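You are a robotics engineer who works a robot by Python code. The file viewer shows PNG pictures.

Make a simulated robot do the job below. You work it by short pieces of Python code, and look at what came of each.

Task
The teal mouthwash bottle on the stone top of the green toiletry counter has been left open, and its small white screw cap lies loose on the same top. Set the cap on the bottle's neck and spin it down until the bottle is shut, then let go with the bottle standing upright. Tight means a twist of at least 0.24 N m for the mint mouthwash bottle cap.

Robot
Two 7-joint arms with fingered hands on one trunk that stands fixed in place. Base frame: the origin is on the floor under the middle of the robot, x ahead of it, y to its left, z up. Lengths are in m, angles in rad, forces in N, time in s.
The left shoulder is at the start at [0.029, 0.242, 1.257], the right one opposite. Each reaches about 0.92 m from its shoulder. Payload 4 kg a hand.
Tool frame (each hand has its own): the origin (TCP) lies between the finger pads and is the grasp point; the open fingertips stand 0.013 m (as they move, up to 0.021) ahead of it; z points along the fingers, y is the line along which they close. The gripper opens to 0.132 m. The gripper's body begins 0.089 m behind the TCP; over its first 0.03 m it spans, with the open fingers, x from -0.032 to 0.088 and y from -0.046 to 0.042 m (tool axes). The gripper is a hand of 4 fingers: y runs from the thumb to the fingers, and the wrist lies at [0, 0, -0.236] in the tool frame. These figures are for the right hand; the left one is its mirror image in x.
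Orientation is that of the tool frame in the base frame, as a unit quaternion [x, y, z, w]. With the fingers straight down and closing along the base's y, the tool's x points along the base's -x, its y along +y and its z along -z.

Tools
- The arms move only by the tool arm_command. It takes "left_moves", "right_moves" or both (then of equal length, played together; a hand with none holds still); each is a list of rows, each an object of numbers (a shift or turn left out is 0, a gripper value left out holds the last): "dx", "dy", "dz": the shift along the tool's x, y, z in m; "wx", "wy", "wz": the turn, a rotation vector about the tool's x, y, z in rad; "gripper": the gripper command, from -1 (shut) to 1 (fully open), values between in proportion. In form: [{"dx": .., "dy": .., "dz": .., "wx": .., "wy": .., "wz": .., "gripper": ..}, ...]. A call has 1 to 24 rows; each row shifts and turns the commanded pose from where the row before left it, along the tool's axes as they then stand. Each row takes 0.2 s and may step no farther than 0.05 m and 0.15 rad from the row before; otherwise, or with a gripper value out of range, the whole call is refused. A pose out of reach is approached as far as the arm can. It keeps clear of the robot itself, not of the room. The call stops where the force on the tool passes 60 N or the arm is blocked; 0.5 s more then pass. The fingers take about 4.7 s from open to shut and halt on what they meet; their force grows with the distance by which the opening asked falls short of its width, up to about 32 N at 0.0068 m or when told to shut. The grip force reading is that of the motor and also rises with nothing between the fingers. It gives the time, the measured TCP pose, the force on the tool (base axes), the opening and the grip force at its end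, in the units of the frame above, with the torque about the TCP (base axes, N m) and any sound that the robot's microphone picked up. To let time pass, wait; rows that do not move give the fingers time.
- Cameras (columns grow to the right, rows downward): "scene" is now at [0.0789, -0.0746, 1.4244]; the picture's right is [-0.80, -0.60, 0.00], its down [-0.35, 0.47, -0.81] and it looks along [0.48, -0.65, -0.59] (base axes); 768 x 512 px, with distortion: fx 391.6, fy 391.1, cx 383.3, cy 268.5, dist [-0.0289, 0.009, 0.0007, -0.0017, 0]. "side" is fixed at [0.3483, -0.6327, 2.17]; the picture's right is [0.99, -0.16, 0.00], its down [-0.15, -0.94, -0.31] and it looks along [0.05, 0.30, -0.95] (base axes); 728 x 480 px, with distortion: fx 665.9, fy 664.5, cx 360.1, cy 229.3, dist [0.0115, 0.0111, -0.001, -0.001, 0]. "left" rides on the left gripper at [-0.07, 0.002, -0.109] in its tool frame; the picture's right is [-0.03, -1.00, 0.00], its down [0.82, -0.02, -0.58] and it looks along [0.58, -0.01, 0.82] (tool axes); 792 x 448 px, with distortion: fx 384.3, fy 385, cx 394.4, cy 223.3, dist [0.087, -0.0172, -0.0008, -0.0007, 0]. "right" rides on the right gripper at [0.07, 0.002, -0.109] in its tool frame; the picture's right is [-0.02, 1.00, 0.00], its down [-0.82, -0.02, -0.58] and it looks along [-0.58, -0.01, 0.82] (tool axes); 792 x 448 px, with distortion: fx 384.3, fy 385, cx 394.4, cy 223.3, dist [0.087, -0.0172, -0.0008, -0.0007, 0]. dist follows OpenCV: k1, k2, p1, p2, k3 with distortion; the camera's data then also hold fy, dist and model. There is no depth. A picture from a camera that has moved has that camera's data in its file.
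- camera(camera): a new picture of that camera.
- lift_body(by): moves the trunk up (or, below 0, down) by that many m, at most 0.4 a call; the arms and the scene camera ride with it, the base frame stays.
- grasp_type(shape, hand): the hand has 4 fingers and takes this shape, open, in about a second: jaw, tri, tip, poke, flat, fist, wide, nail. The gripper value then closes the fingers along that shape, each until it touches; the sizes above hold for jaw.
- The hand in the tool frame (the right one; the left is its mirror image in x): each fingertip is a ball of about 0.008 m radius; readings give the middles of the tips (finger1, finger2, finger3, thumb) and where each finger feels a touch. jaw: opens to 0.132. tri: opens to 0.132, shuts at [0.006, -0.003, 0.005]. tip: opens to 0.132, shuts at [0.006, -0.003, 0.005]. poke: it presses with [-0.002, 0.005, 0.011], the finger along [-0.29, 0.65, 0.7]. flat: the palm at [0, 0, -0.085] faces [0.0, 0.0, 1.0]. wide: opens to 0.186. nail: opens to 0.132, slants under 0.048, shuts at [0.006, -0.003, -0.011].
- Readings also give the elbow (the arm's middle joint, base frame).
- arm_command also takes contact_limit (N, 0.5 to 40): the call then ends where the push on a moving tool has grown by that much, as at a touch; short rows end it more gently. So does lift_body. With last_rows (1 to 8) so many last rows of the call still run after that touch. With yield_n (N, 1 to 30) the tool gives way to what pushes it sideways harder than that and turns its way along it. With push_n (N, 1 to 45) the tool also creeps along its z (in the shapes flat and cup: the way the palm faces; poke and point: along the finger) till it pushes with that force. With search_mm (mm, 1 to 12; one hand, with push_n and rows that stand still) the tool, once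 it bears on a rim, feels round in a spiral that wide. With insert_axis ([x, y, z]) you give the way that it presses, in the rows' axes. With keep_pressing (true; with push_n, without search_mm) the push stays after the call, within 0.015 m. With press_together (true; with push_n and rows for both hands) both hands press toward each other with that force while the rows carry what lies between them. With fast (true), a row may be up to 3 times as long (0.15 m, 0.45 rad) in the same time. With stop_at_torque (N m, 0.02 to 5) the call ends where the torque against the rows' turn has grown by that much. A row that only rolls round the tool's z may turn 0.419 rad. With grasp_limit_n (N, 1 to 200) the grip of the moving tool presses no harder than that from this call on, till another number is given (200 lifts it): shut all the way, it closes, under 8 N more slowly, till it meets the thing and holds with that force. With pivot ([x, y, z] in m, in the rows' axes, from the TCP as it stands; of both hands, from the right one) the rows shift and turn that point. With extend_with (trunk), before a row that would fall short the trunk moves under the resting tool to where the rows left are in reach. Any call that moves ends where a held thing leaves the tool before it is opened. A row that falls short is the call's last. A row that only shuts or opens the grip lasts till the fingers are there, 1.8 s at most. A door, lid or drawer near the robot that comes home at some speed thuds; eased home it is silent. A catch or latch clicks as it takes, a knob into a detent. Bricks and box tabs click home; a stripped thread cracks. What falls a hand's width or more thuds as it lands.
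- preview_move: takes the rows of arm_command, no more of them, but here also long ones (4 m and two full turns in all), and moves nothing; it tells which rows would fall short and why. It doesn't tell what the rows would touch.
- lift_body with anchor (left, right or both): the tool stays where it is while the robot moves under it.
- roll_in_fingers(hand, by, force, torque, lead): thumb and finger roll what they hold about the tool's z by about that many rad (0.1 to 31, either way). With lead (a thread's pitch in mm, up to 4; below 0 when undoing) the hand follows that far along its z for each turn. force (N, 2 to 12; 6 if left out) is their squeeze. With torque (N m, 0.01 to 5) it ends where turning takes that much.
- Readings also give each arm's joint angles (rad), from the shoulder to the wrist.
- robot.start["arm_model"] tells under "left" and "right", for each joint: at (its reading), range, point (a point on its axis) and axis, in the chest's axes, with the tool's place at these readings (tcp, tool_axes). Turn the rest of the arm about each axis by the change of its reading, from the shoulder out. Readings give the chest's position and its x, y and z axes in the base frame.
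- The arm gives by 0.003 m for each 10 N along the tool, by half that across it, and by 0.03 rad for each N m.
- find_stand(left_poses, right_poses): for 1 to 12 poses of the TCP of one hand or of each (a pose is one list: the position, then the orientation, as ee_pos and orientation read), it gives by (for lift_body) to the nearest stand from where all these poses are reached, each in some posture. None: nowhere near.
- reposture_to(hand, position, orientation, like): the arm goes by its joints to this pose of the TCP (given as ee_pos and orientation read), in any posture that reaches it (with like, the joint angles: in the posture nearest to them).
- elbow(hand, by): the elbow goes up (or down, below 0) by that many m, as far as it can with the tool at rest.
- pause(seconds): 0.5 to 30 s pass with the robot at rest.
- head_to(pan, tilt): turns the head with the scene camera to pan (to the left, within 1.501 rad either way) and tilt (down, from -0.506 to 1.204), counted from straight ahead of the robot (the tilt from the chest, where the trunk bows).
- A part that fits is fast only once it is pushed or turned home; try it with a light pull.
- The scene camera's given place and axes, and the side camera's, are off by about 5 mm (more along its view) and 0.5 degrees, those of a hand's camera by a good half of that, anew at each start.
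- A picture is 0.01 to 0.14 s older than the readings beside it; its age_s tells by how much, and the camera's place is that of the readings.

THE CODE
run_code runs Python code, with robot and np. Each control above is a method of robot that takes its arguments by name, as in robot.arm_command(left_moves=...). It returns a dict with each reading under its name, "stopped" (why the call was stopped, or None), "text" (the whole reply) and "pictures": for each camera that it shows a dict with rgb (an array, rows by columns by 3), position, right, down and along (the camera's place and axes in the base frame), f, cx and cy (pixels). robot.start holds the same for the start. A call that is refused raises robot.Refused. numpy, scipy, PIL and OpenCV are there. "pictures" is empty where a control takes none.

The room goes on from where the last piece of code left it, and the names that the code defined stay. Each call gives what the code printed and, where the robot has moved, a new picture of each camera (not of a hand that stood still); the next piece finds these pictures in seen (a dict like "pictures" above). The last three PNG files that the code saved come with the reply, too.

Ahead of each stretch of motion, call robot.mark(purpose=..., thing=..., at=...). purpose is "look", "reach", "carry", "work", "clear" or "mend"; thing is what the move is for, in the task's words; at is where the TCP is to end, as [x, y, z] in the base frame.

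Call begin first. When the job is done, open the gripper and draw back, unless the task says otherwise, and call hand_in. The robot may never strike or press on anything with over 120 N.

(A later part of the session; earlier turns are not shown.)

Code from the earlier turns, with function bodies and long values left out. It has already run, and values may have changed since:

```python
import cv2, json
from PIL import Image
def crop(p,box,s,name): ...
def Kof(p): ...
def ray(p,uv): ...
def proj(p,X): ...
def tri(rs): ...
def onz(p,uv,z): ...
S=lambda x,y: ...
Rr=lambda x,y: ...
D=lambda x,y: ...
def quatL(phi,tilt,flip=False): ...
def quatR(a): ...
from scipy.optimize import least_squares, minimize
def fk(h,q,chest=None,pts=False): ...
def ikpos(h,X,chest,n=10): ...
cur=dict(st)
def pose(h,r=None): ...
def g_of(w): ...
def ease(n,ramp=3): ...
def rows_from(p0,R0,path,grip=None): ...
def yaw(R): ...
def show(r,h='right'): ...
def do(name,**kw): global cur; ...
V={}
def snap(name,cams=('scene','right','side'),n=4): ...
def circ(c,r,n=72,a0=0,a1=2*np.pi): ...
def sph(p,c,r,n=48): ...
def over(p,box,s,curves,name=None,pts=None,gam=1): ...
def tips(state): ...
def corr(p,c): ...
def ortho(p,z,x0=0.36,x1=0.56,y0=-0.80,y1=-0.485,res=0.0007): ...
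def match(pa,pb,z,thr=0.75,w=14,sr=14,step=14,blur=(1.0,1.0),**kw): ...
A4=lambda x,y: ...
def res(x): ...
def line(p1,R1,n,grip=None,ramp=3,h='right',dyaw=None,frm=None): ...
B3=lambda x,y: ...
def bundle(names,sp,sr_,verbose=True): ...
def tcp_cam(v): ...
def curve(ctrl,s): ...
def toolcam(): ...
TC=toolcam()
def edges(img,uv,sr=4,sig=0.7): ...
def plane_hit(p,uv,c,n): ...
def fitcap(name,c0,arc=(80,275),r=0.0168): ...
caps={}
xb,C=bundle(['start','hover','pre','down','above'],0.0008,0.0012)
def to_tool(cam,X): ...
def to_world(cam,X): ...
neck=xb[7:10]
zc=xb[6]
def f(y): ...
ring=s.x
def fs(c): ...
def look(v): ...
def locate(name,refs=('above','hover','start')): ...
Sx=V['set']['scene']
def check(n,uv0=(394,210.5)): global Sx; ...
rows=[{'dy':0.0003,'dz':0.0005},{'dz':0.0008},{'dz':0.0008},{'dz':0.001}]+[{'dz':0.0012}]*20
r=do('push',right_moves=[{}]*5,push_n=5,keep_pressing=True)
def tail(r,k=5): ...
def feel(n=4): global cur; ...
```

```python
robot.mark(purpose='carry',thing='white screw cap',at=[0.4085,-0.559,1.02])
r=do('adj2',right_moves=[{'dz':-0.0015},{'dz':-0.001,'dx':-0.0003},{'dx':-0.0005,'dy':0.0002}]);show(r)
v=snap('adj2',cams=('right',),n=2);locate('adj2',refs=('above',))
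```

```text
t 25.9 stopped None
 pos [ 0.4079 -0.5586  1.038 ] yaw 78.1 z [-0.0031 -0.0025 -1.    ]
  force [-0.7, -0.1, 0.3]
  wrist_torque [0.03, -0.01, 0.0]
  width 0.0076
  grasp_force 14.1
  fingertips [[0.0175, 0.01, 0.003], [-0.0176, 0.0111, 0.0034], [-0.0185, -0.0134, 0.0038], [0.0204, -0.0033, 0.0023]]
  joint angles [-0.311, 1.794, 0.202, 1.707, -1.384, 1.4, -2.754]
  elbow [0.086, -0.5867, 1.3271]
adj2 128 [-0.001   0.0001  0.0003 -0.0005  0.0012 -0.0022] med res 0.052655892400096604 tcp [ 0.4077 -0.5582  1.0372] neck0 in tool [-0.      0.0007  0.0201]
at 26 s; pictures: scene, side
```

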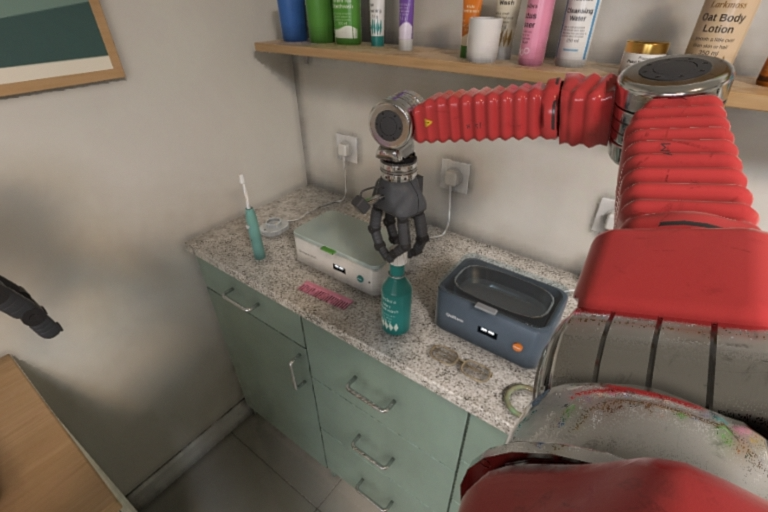

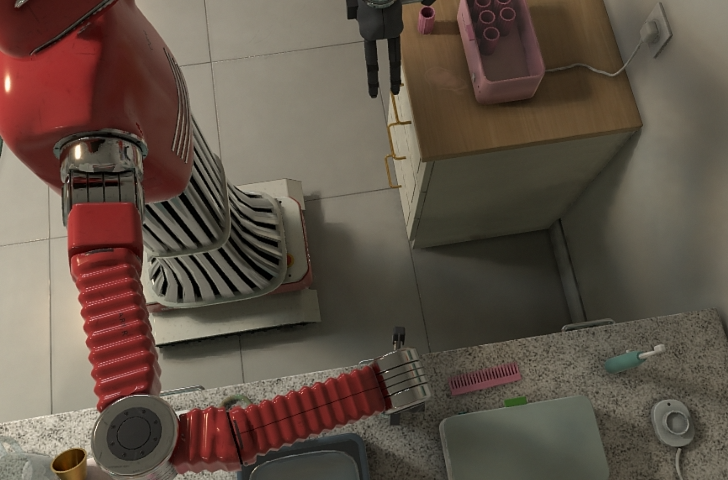

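```python
rows=[{'dy':0.0005,'dx':-0.0002,'dz':-0.0004},{'dy':0.0002},{'dz':0.0006},{'dz':0.0008},{'dz':0.001}]+[{'dz':0.0012}]*19
r=do('set3',right_moves=rows,contact_limit=4);show(r);tail(r,3)
v=snap('set3');locate('set3');check('set3')
```

```text
t 31.4 stopped stopped in row 24 (right hand): the force on the tool changed by as much as was asked; the commanded pose now lies on the row's line, as far along as the tool got
 pos [ 0.409  -0.559   1.0164] yaw 78.1 z [-0.0003 -0.0028 -1.    ]
  force [1.1, 0.7, 2.2]
  wrist_torque [-0.05, -0.03, -0.02]
  width 0.007
  grasp_force 19.8
  fingertips [[0.0175, 0.01, 0.003], [-0.0184, 0.0103, 0.0038], [-0.0185, -0.0134, 0.0038], [0.0211, -0.0023, 0.002]]
  joint angles [-0.367, 1.798, 0.199, 1.705, -1.391, 1.34, -2.752]
  elbow [0.0902, -0.5863, 1.3239]
['right_touch: [[0.0158, 0.0064, 0.0051], [-0.0147, 0.0074, 0.0046], [-0.0147, -0.0097, 0.0047], [0.0161, -0.001, 0.0011]]', "right joints allow a turn about the tool's z of: [6.283, -0.175]", "stopped in row 24 (right hand): the force on the tool changed by as much as was asked; the commanded pose now lies on the row's line, as far along as the tool got"]
set3 151 [-0.0003  0.0009  0.0013  0.      0.0014 -0.0015] med res 0.05315244338670766 tcp [ 0.4088 -0.5587  1.0162] neck0 in tool [ 0.0001 -0.0004 -0.0009]
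set3 60 [ 0.001  -0.0002 -0.0086 -0.0492 -0.0291] 45.8 | level [-0.0004 -0.0005 -0.0077] 53.1
at 31 s; pictures: scene, right, side, a.png, b.png
```

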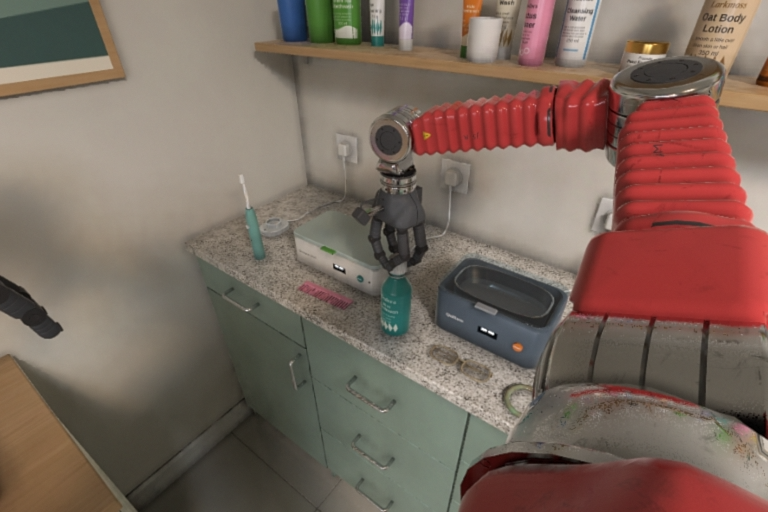

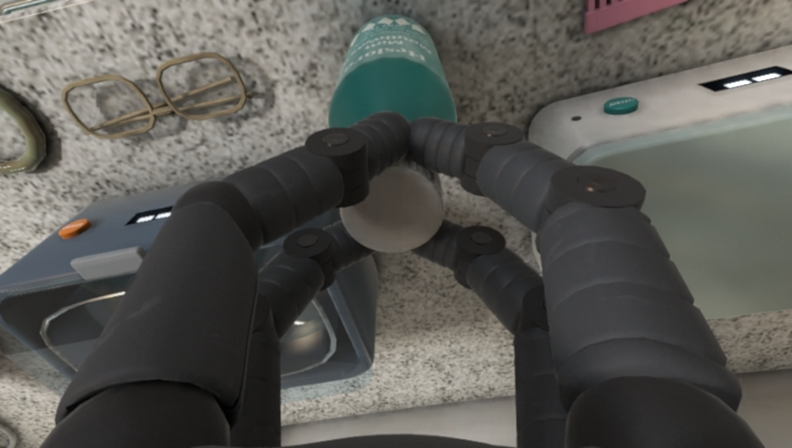

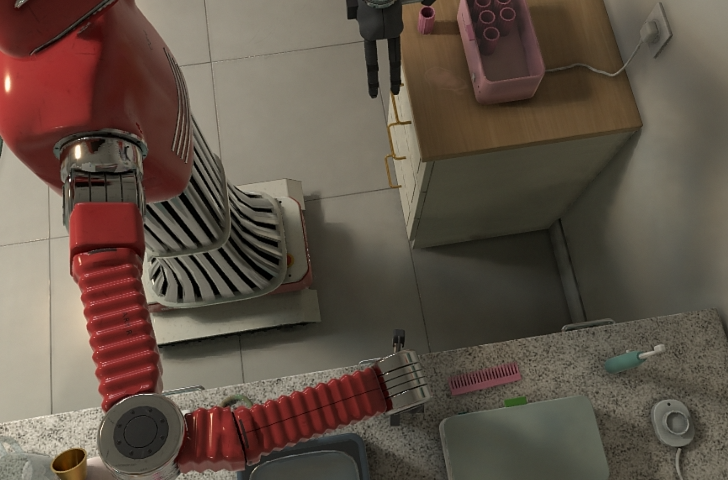

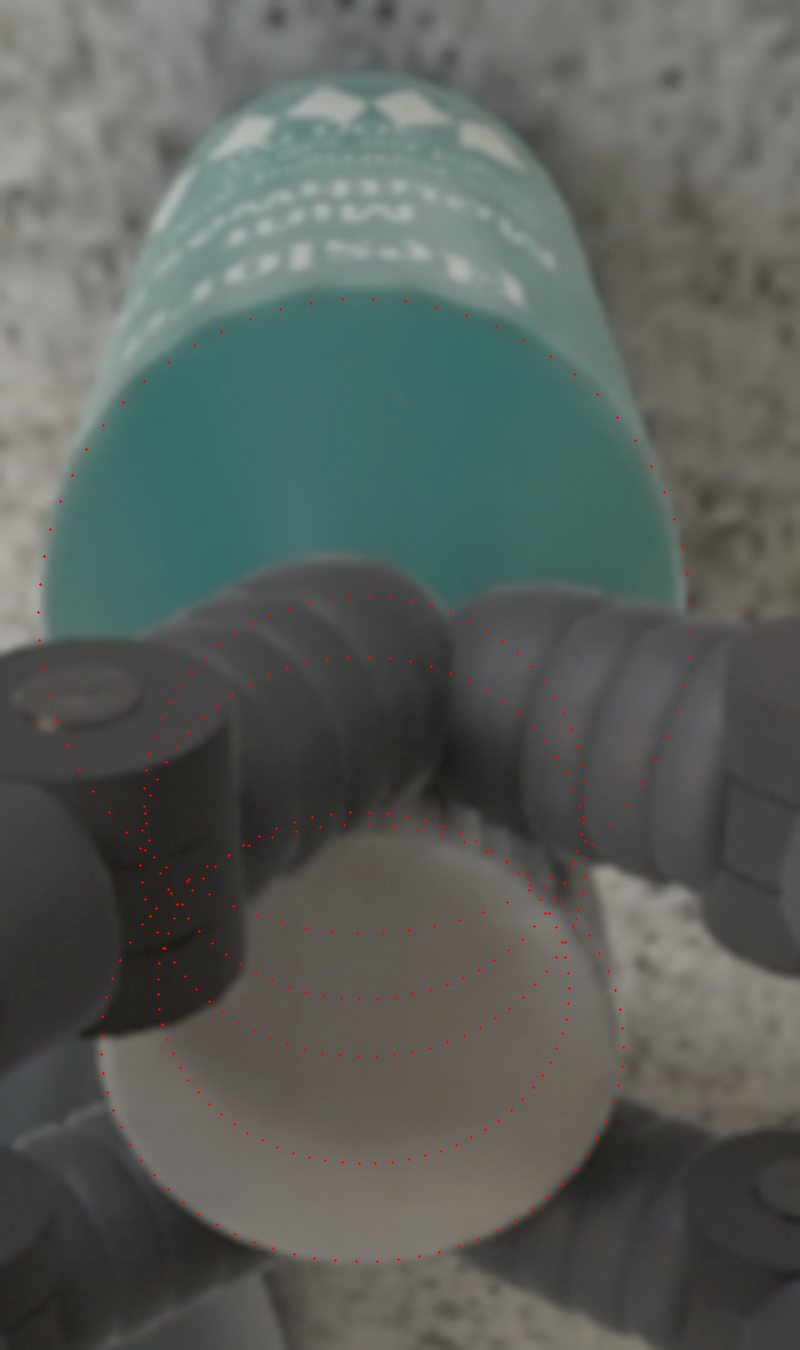

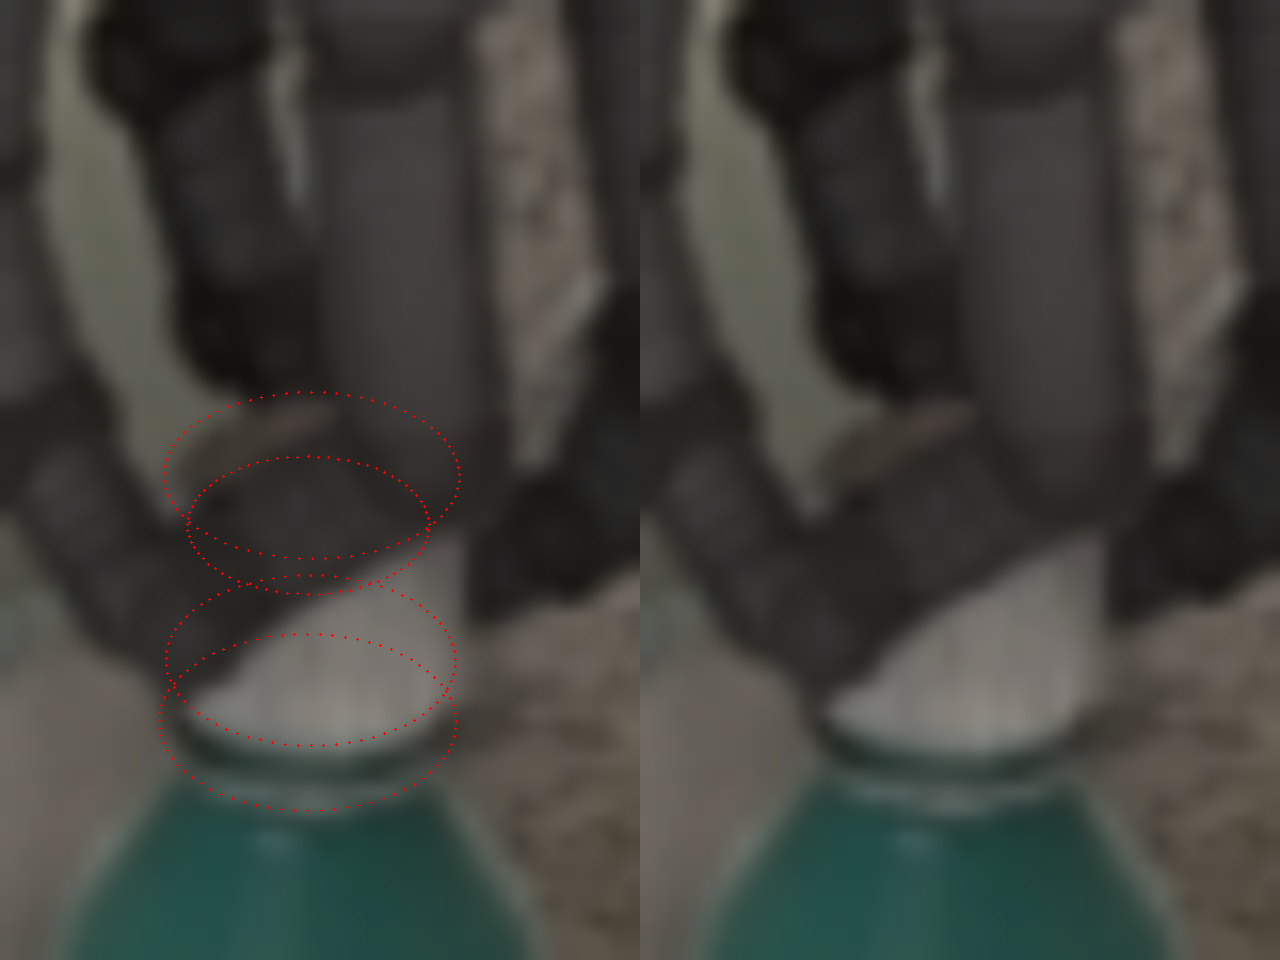

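```python
robot.mark(purpose='work',thing='white screw cap',at=[0.4085,-0.5585,1.012])
rows=[{'wz':w} for w in [0.05,0.1,0.15]+[0.2]*12+[0.15,0.1]]
r=do('turn1',right_moves=rows,push_n=8,stop_at_torque=0.18);show(r);tail(r,4)
v=snap('turn1');look(v)
```

```text
t 35.2 stopped None
 pos [ 0.4094 -0.5593  1.015 ] yaw -90.8 z [-0.0014  0.0071 -1.    ]
  force [-1.7, 0.2, 6.2]
  wrist_torque [0.21, 0.05, 0.04]
  width 0.007
  grasp_force 20.5
  fingertips [[0.0182, 0.0091, 0.0035], [-0.0177, 0.0101, 0.0027], [-0.0185, -0.0134, 0.0038], [0.0211, -0.0023, 0.002]]
  joint angles [-0.323, 1.979, -0.026, 1.698, -1.201, 1.141, 0.129]
  elbow [0.1061, -0.5685, 1.3792]
['right_shape: jaw', 'right_fingertips: [[0.0182, 0.0091, 0.0035], [-0.0177, 0.0101, 0.0027], [-0.0185, -0.0134, 0.0038], [0.0211, -0.0023, 0.002]]', 'right_touch: [[0.0155, 0.0061, 0.0052], [-0.014, 0.0074, 0.0061], [-0.0153, -0.0096, 0.0061], [0.0171, -0.002, 0.0009]]', "right joints allow a turn about the tool's z of: [3.316, -3.142]"]
at 35 s; pictures: scene, right, side, a.png, b.png
```

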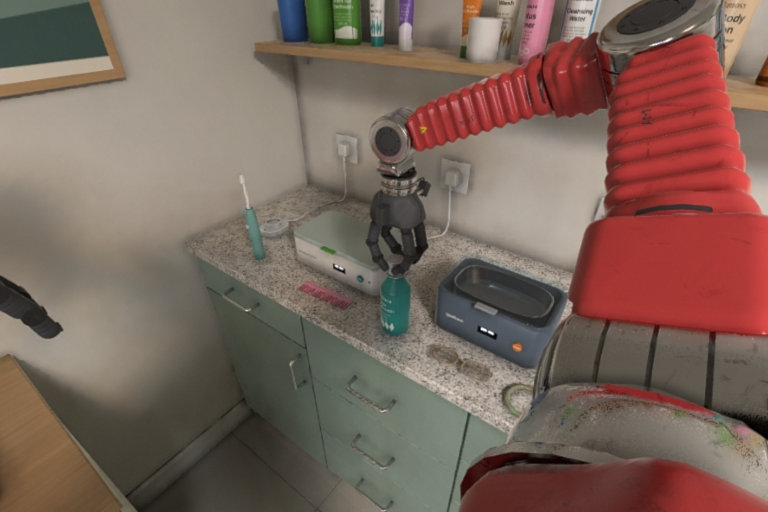

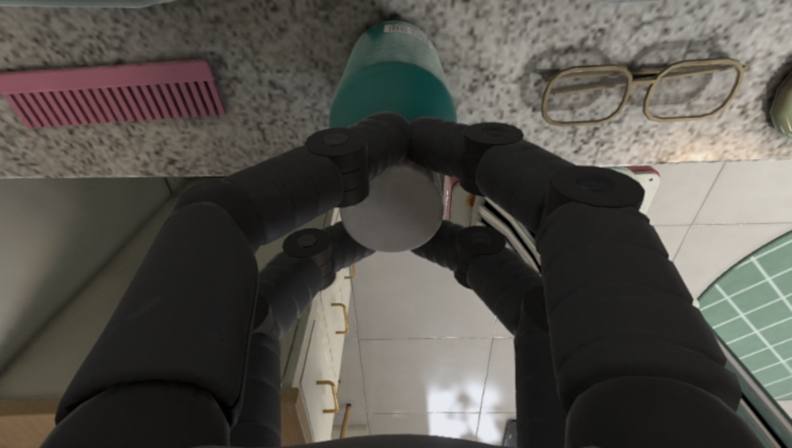

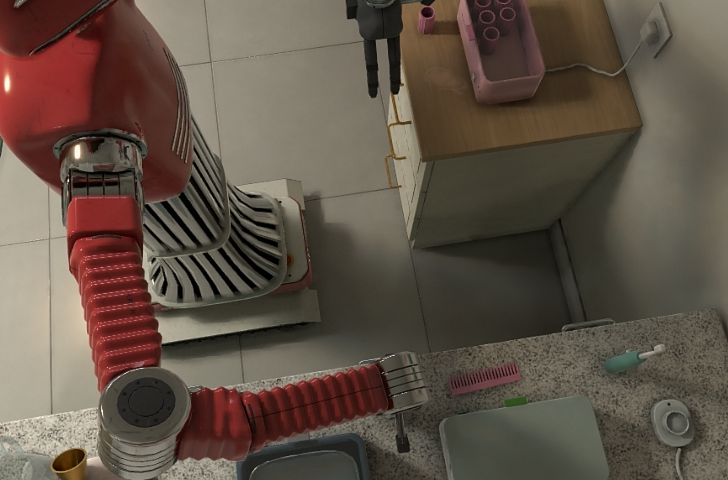

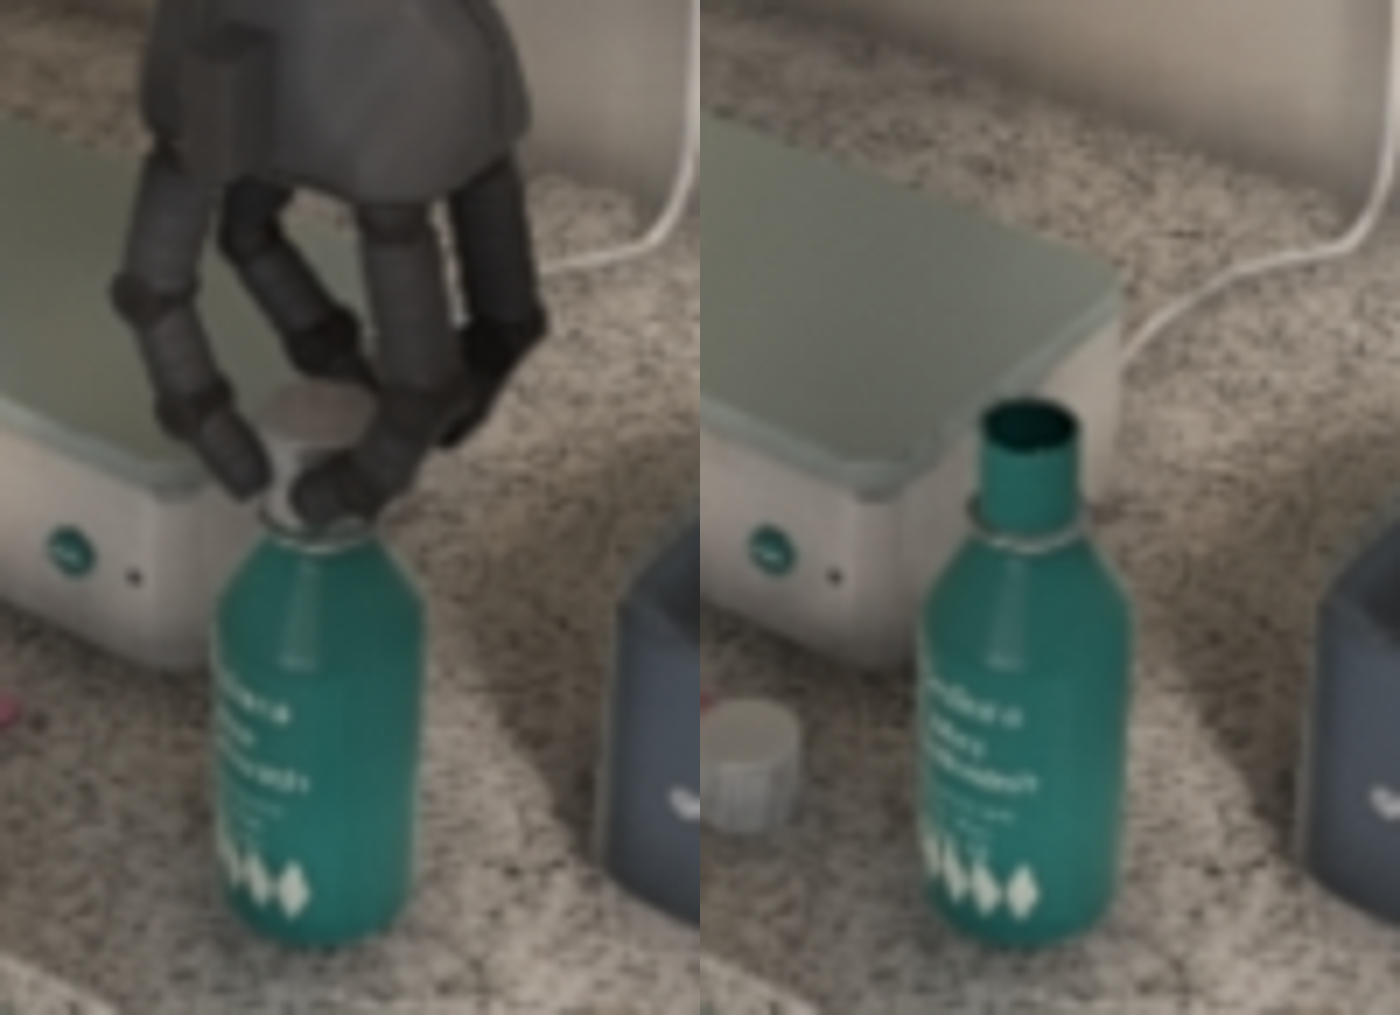

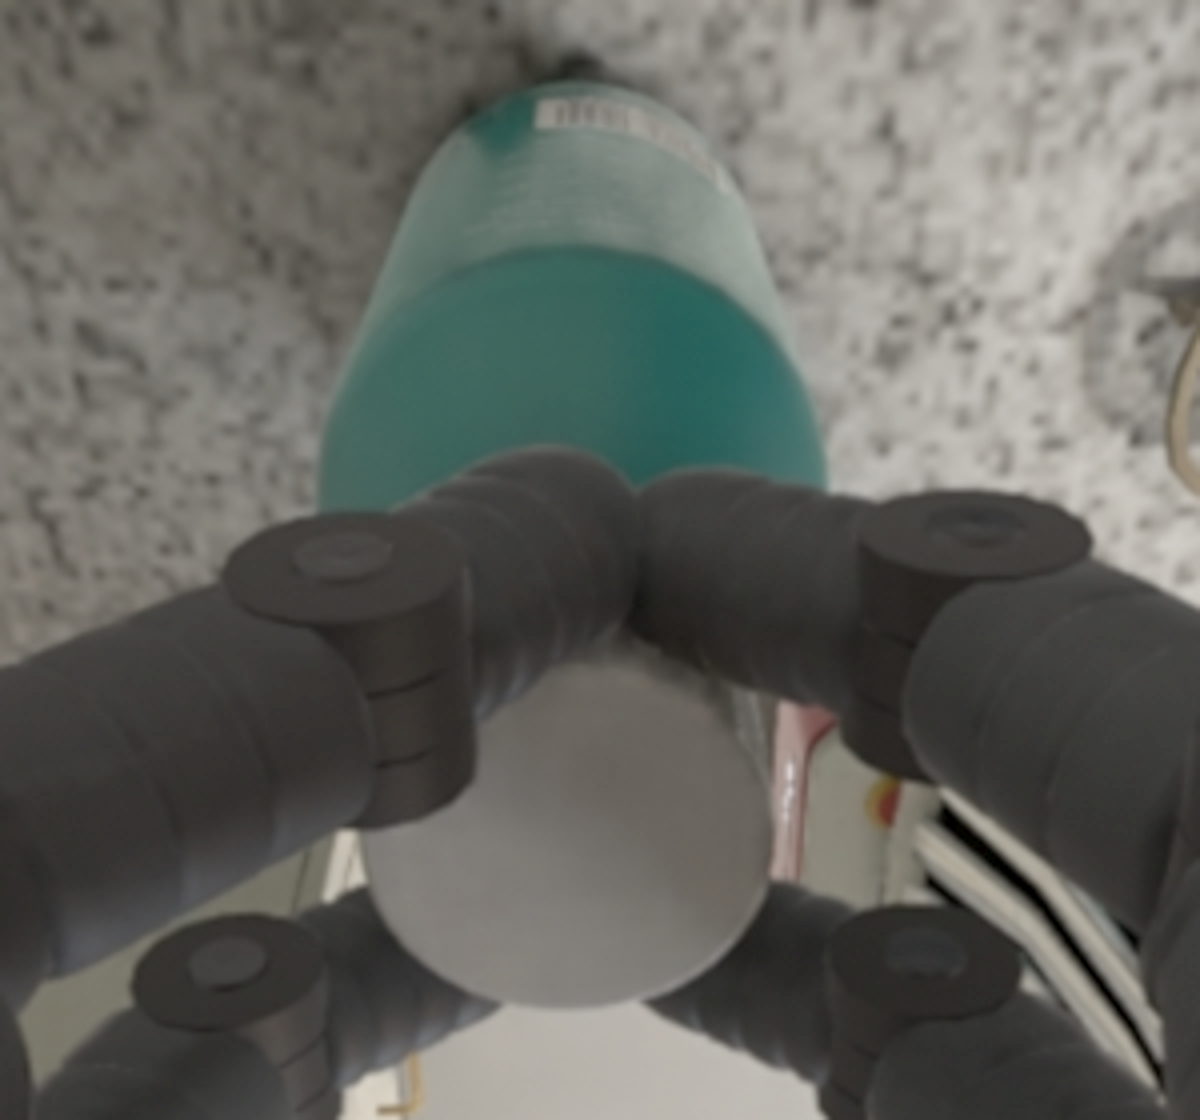

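```python
locate('turn1')
def bview(n):
    q=dict(C[n]);q['rgb']=V[n]['right']['rgb']
    return over(q,(310,0,480,140),5,[circ([*neck[:2],zc+.106],.03),circ([*neck[:2],zc+.004],.029)],None,None,.7)
Image.fromarray(np.hstack([bview('set2'),bview('turn1')])).save('a.png')
Sx=V['start']['scene'];CS=least_squares(fs,np.zeros(6),x_scale=.001).x;SQ=corr(Sx,CS)
def teal(n):
    I=V[n]['scene']['rgb'].astype(float);t=np.clip((I[...,1]-I[...,0]+5)/25,0,1);out=[]
    for y0,y1 in((284,292),(296,306),(316,326)):
        pr=t[y0:y1,372:420].mean(0);m=pr>0.5;i=np.argmax(m);j=len(m)-1-np.argmax(m[::-1])
        out.append((round(372+i-(pr[i]-.5)/(pr[i]-pr[i-1]),2),round(372+j+(pr[j]-.5)/(pr[j]-pr[j+1]),2)))
    return np.array(out).ravel()
def unwrap(n):
    a=np.radians(np.arange(200,49,-1.));z=np.arange(zc+.11,zc,-.0005);A,Z=np.meshgrid(a,z)
    uv=proj(SQ,np.stack([neck[0]+.029*np.cos(A).ravel(),neck[1]+.029*np.sin(A).ravel(),Z.ravel()],1)).reshape(*A.shape,2).astype(np.float32)
    return cv2.resize(cv2.remap(V[n]['scene']['rgb'],uv[...,0],uv[...,1],cv2.INTER_CUBIC)[:,::-1],None,fx=3,fy=3)
for n in('start','above','set3','turn1'):print(n,teal(n))
Image.fromarray(np.hstack([unwrap('start'),unwrap('turn1')])).save('b.png')
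```

```text
turn1 55 [-0.0005 -0.0007  0.0004  0.001   0.0017 -0.0127] med res 0.0581637771736041 tcp [ 0.4092 -0.5583  1.014 ] neck0 in tool [ 0.0002  0.0008 -0.0031]
start [380.78 411.52 380.61 411.11 381.36 410.07]
above [380.71 411.24 380.51 411.01 381.42 409.95]
set3 [380.71 411.15 380.29 410.9  380.77 409.54]
turn1 [379.84 410.29 380.11 410.22 380.82 409.28]
at 35 s; pictures: a.png, b.png
```

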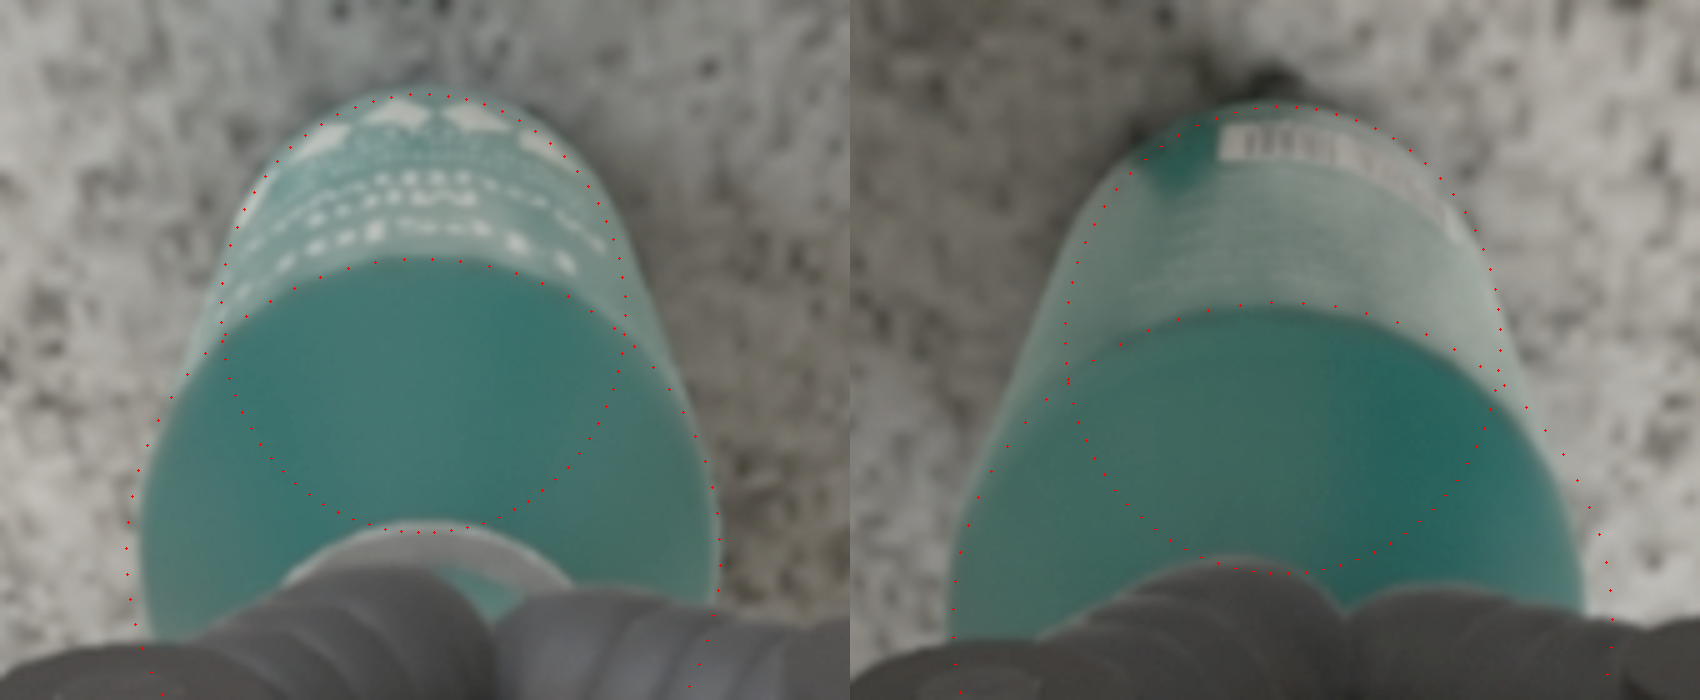

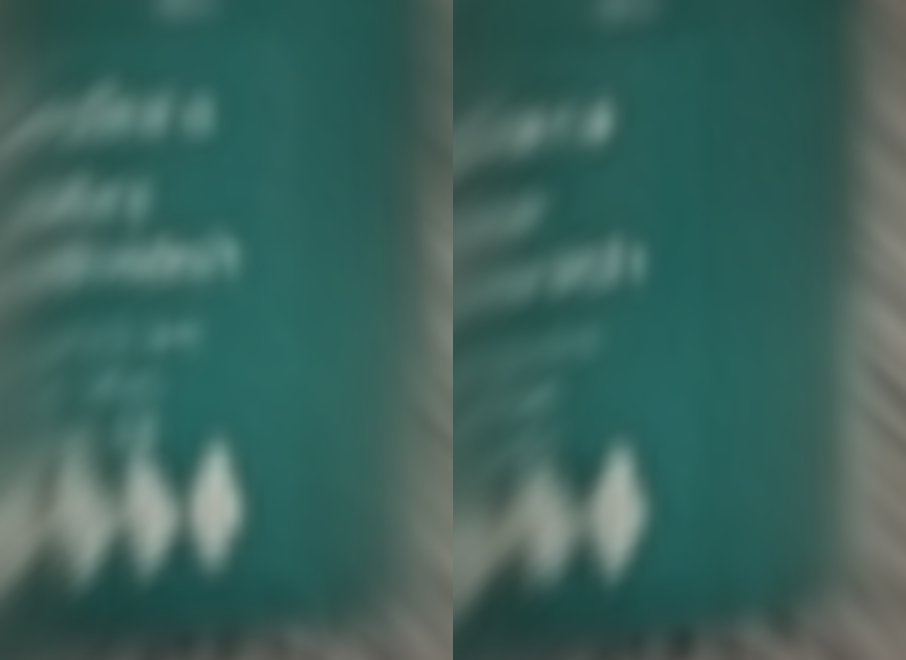

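```python
rows=[{},{}]+[{'wz':w} for w in [0.05,0.1]+[0.15]*18+[0.1]]
r=do('turn2',right_moves=rows,push_n=18,stop_at_torque=0.15);show(r);tail(r,4)
v=snap('turn2');look(v);print(teal('turn2'))
Image.fromarray(np.hstack([unwrap('start'),unwrap('turn1'),unwrap('turn2')])).save('c.png')
```

```text
t 41.0 stopped None
 pos [ 0.4119 -0.5598  1.0126] yaw 100.5 z [ 0.0072 -0.0164 -0.9998]
  force [1.4, 0.5, 19.4]
  wrist_torque [-0.16, 0.0, 0.07]
  width 0.0072
  grasp_force 19.8
  fingertips [[0.0182, 0.0091, 0.0035], [-0.0177, 0.0101, 0.0027], [-0.0185, -0.0134, 0.0038], [0.0211, -0.0023, 0.002]]
  joint angles [-0.48, 2.443, -0.358, 1.705, -0.567, 0.726, 2.698]
  elbow [0.1856, -0.4772, 1.4741]
['right_shape: jaw', 'right_fingertips: [[0.0182, 0.0091, 0.0035], [-0.0177, 0.0101, 0.0027], [-0.0185, -0.0134, 0.0038], [0.0211, -0.0023, 0.002]]', 'right_touch: [[0.0145, 0.0055, 0.0061], [-0.0142, 0.0065, 0.0044], [-0.016, -0.0091, 0.007], [0.0177, -0.0011, 0.0011]]', "right joints allow a turn about the tool's z of: [0.524, -6.109]"]
[380.33 410.93 380.11 410.65 380.45 405.25]
at 41 s; pictures: scene, right, side, a.png, b.png, c.png
```

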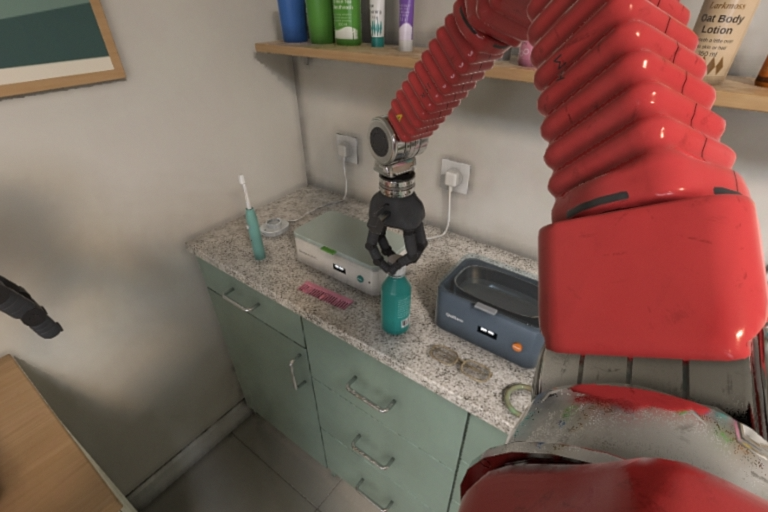

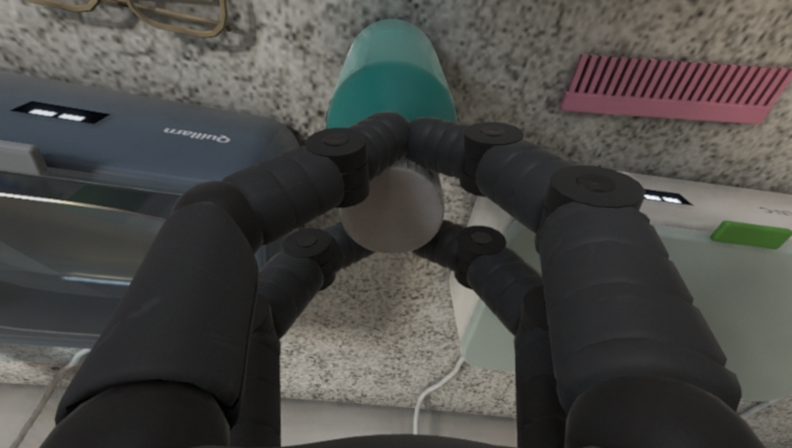

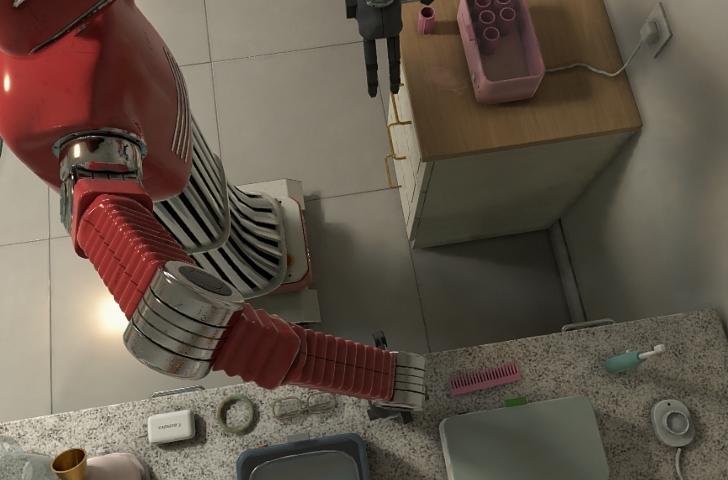

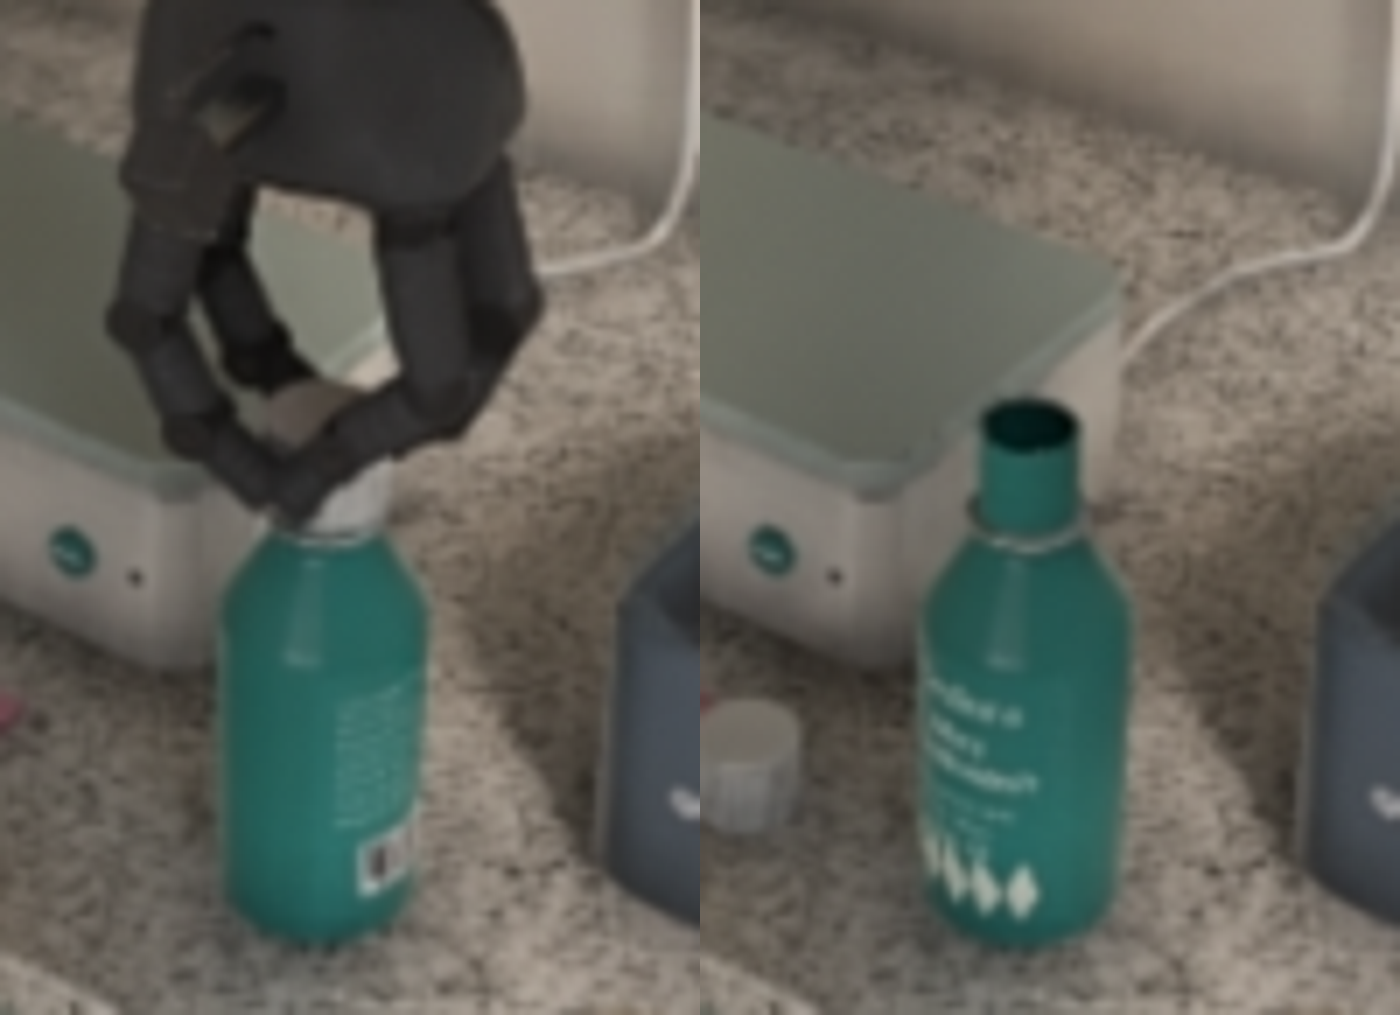

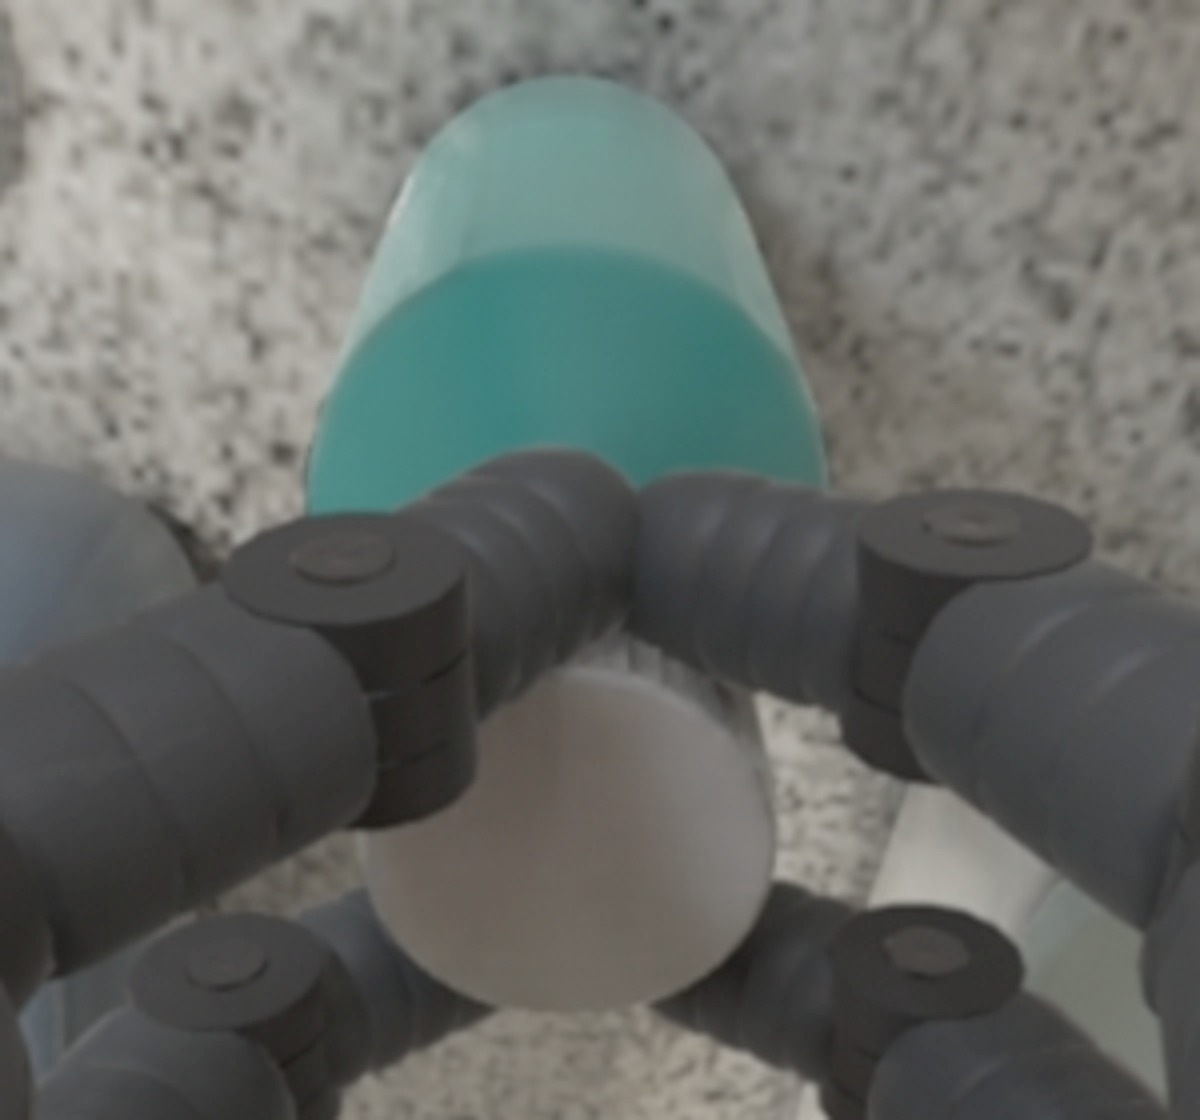

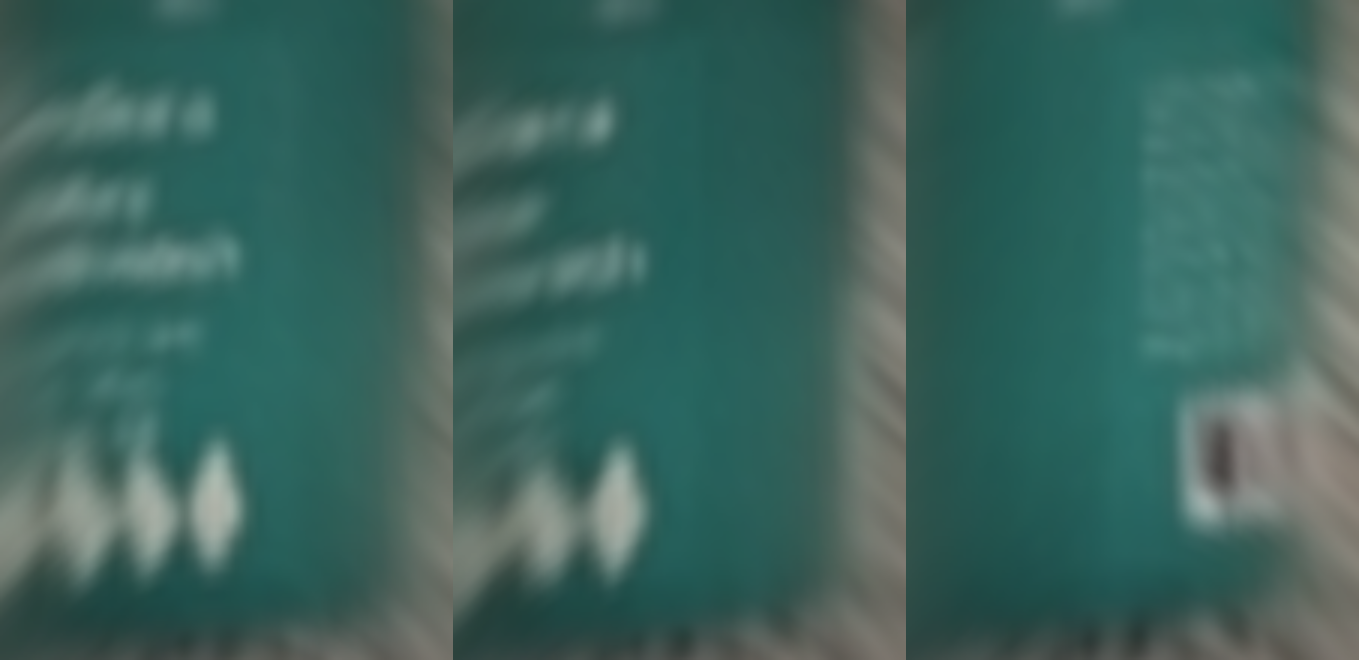

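```python
pR,RR=pose('right');pL,RL=pose('left')
def plan(meet,phi,a1,n=24):
    s=ease(n,3)
    p=np.array([0.410,-0.5590,1.007])   # commanded pose lies ~6 mm under the pressed tool
    a0=np.radians(100.2);R0=quatR(a0)
    X=curve([p,p+[0,0,0.04],p+[0,0.01,0.075],[meet[0],meet[1]-0.08,meet[2]],meet],s)
    u=np.r_[np.zeros(4),ease(n-4,2)]
    pr=[(X[i],quatR(a0+(a1-a0)*u[i])) for i in range(n)]
    RLt=quatL(phi,0);tl=np.array([meet[0],meet[1],meet[2]-0.098])-RLt.apply([0,0,0.055])
    return rows_from(p,R0,pr),line(tl,RLt,n,g_of(0.10),h='left'),tl
for meet,phi in (([0.41,-0.36,1.085],0.25),([0.41,-0.39,1.085],0.2),([0.41,-0.33,1.085],0.35)):
    rr,rl,tl=plan(np.array(meet),phi,np.radians(225))
    print(meet,phi,tl,max(np.linalg.norm([r['wx'],r['wy'],r['wz']]) for r in rr+rl));print(robot.preview_move(right_moves=rr,left_moves=rl)['text'])
    print(robot.preview_move(left_moves=line(tl,quatL(phi,0),20,h='left')+[{'dz':0.03}]*2)['text'])
```

```text
[0.41, -0.36, 1.085] 0.25 [ 0.3964 -0.3067  0.987 ] 0.12100949480494054
every row is in reach
left fingertips at the last pose, as now bent (base frame): [[0.469, -0.294, 1.006], [0.469, -0.294, 0.97], [0.325, -0.331, 0.97], [0.325, -0.331, 1.006]]
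right fingertips at the last pose, as now bent (base frame): [[0.391, -0.366, 1.078], [0.416, -0.34, 1.077], [0.432, -0.357, 1.076], [0.397, -0.376, 1.079]]
every row is in reach
left fingertips at the last pose, as now bent (base frame): [[0.483, -0.352, 1.006], [0.483, -0.352, 0.97], [0.34, -0.389, 0.97], [0.34, -0.389, 1.006]]
[0.41, -0.39, 1.085] 0.2 [ 0.3991 -0.3361  0.987 ] 0.12100949480494054
every row is in reach
left fingertips at the last pose, as now bent (base frame): [[0.472, -0.327, 1.006], [0.472, -0.327, 0.97], [0.327, -0.357, 0.97], [0.327, -0.357, 1.006]]
right fingertips at the last pose, as now bent (base frame): [[0.391, -0.396, 1.078], [0.416, -0.37, 1.078], [0.432, -0.387, 1.077], [0.397, -0.406, 1.079]]
every row is in reach
left fingertips at the last pose, as now bent (base frame): [[0.484, -0.386, 1.006], [0.484, -0.386, 0.97], [0.339, -0.415, 0.97], [0.339, -0.416, 1.006]]
[0.41, -0.33, 1.085] 0.35 [ 0.3911 -0.2783  0.987 ] 0.12100949480494054
left hand would fall short: row 17, 18, 19, 20, 21, 22, 23 (row 17: joint 5 at its end (1 is at the shoulder); short by 0.014 m and 0.07 rad; another posture of the arm reaches the last pose; with extend_with the robot looks for a place from which the rows are in reach)
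left fingertips at the last pose, as now bent (base frame): [[0.462, -0.259, 1.006], [0.462, -0.258, 0.97], [0.323, -0.309, 0.97], [0.323, -0.309, 1.006]]
right fingertips at the last pose, as now bent (base frame): [[0.391, -0.337, 1.078], [0.416, -0.31, 1.077], [0.432, -0.327, 1.077], [0.397, -0.346, 1.079]]
left hand would fall short: row 14, 15, 16, 17, 18, 19, 21, 22 (row 14: joint 5 at its end (1 is at the shoulder); short by 0.01 m and 0.052 rad; another posture of the arm reaches the last pose; with extend_with the robot looks for a place from which the rows are in reach)
left fingertips at the last pose, as now bent (base frame): [[0.482, -0.315, 1.006], [0.482, -0.315, 0.97], [0.343, -0.365, 0.97], [0.343, -0.365, 1.006]]
at 41 s; pictures: scene, side
```

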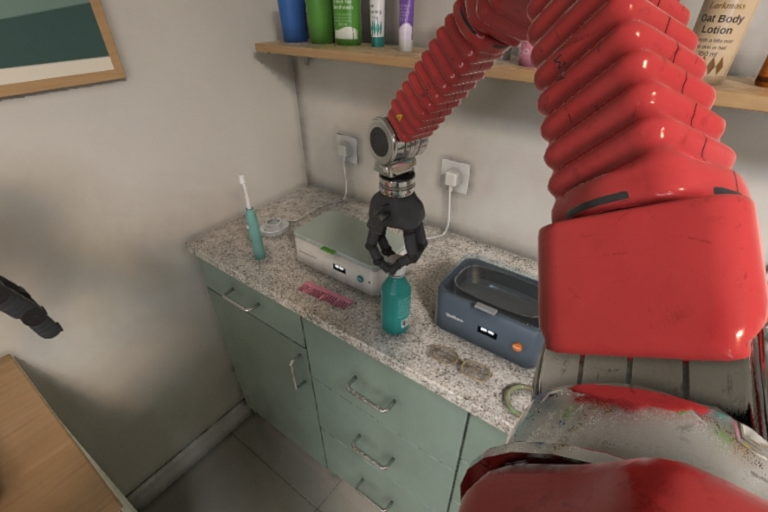

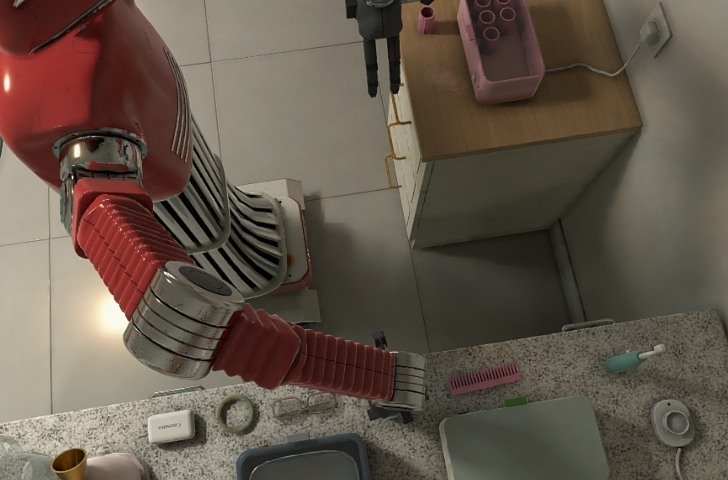

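```python
robot.mark(purpose='carry',thing='teal mouthwash bottle',at=[0.41,-0.38,1.085])
r=do('lift',right_moves=[{'dz':-d} for d in (0.002,0.003,0.004,0.004,0.005,0.004,0.003)]);show(r);tail(r,3)
v=snap('lift');look(v)
```

```text
t 42.9 stopped None
 pos [ 0.4105 -0.5591  1.0276] yaw 100.0 z [ 0.0002 -0.0028 -1.    ]
  force [-0.6, 0.9, -2.1]
  wrist_torque [-0.01, 0.01, 0.02]
  width 0.0074
  grasp_force 20.5
  fingertips [[0.0182, 0.0091, 0.0035], [-0.0177, 0.0101, 0.0027], [-0.0185, -0.0134, 0.0038], [0.0211, -0.0023, 0.002]]
  joint angles [-0.442, 2.459, -0.368, 1.707, -0.546, 0.771, 2.693]
  elbow [0.1729, -0.4724, 1.482]
['right_fingertips: [[0.0182, 0.0091, 0.0035], [-0.0177, 0.0101, 0.0027], [-0.0185, -0.0134, 0.0038], [0.0211, -0.0023, 0.002]]', 'right_touch: [[0.015, 0.0057, 0.005], [-0.015, 0.007, 0.0032], [-0.0149, -0.0102, 0.0048], [0.0174, -0.0006, 0.0006]]', "right joints allow a turn about the tool's z of: [0.349, -6.109]"]
at 43 s; pictures: scene, right, side, a.png, b.png
```

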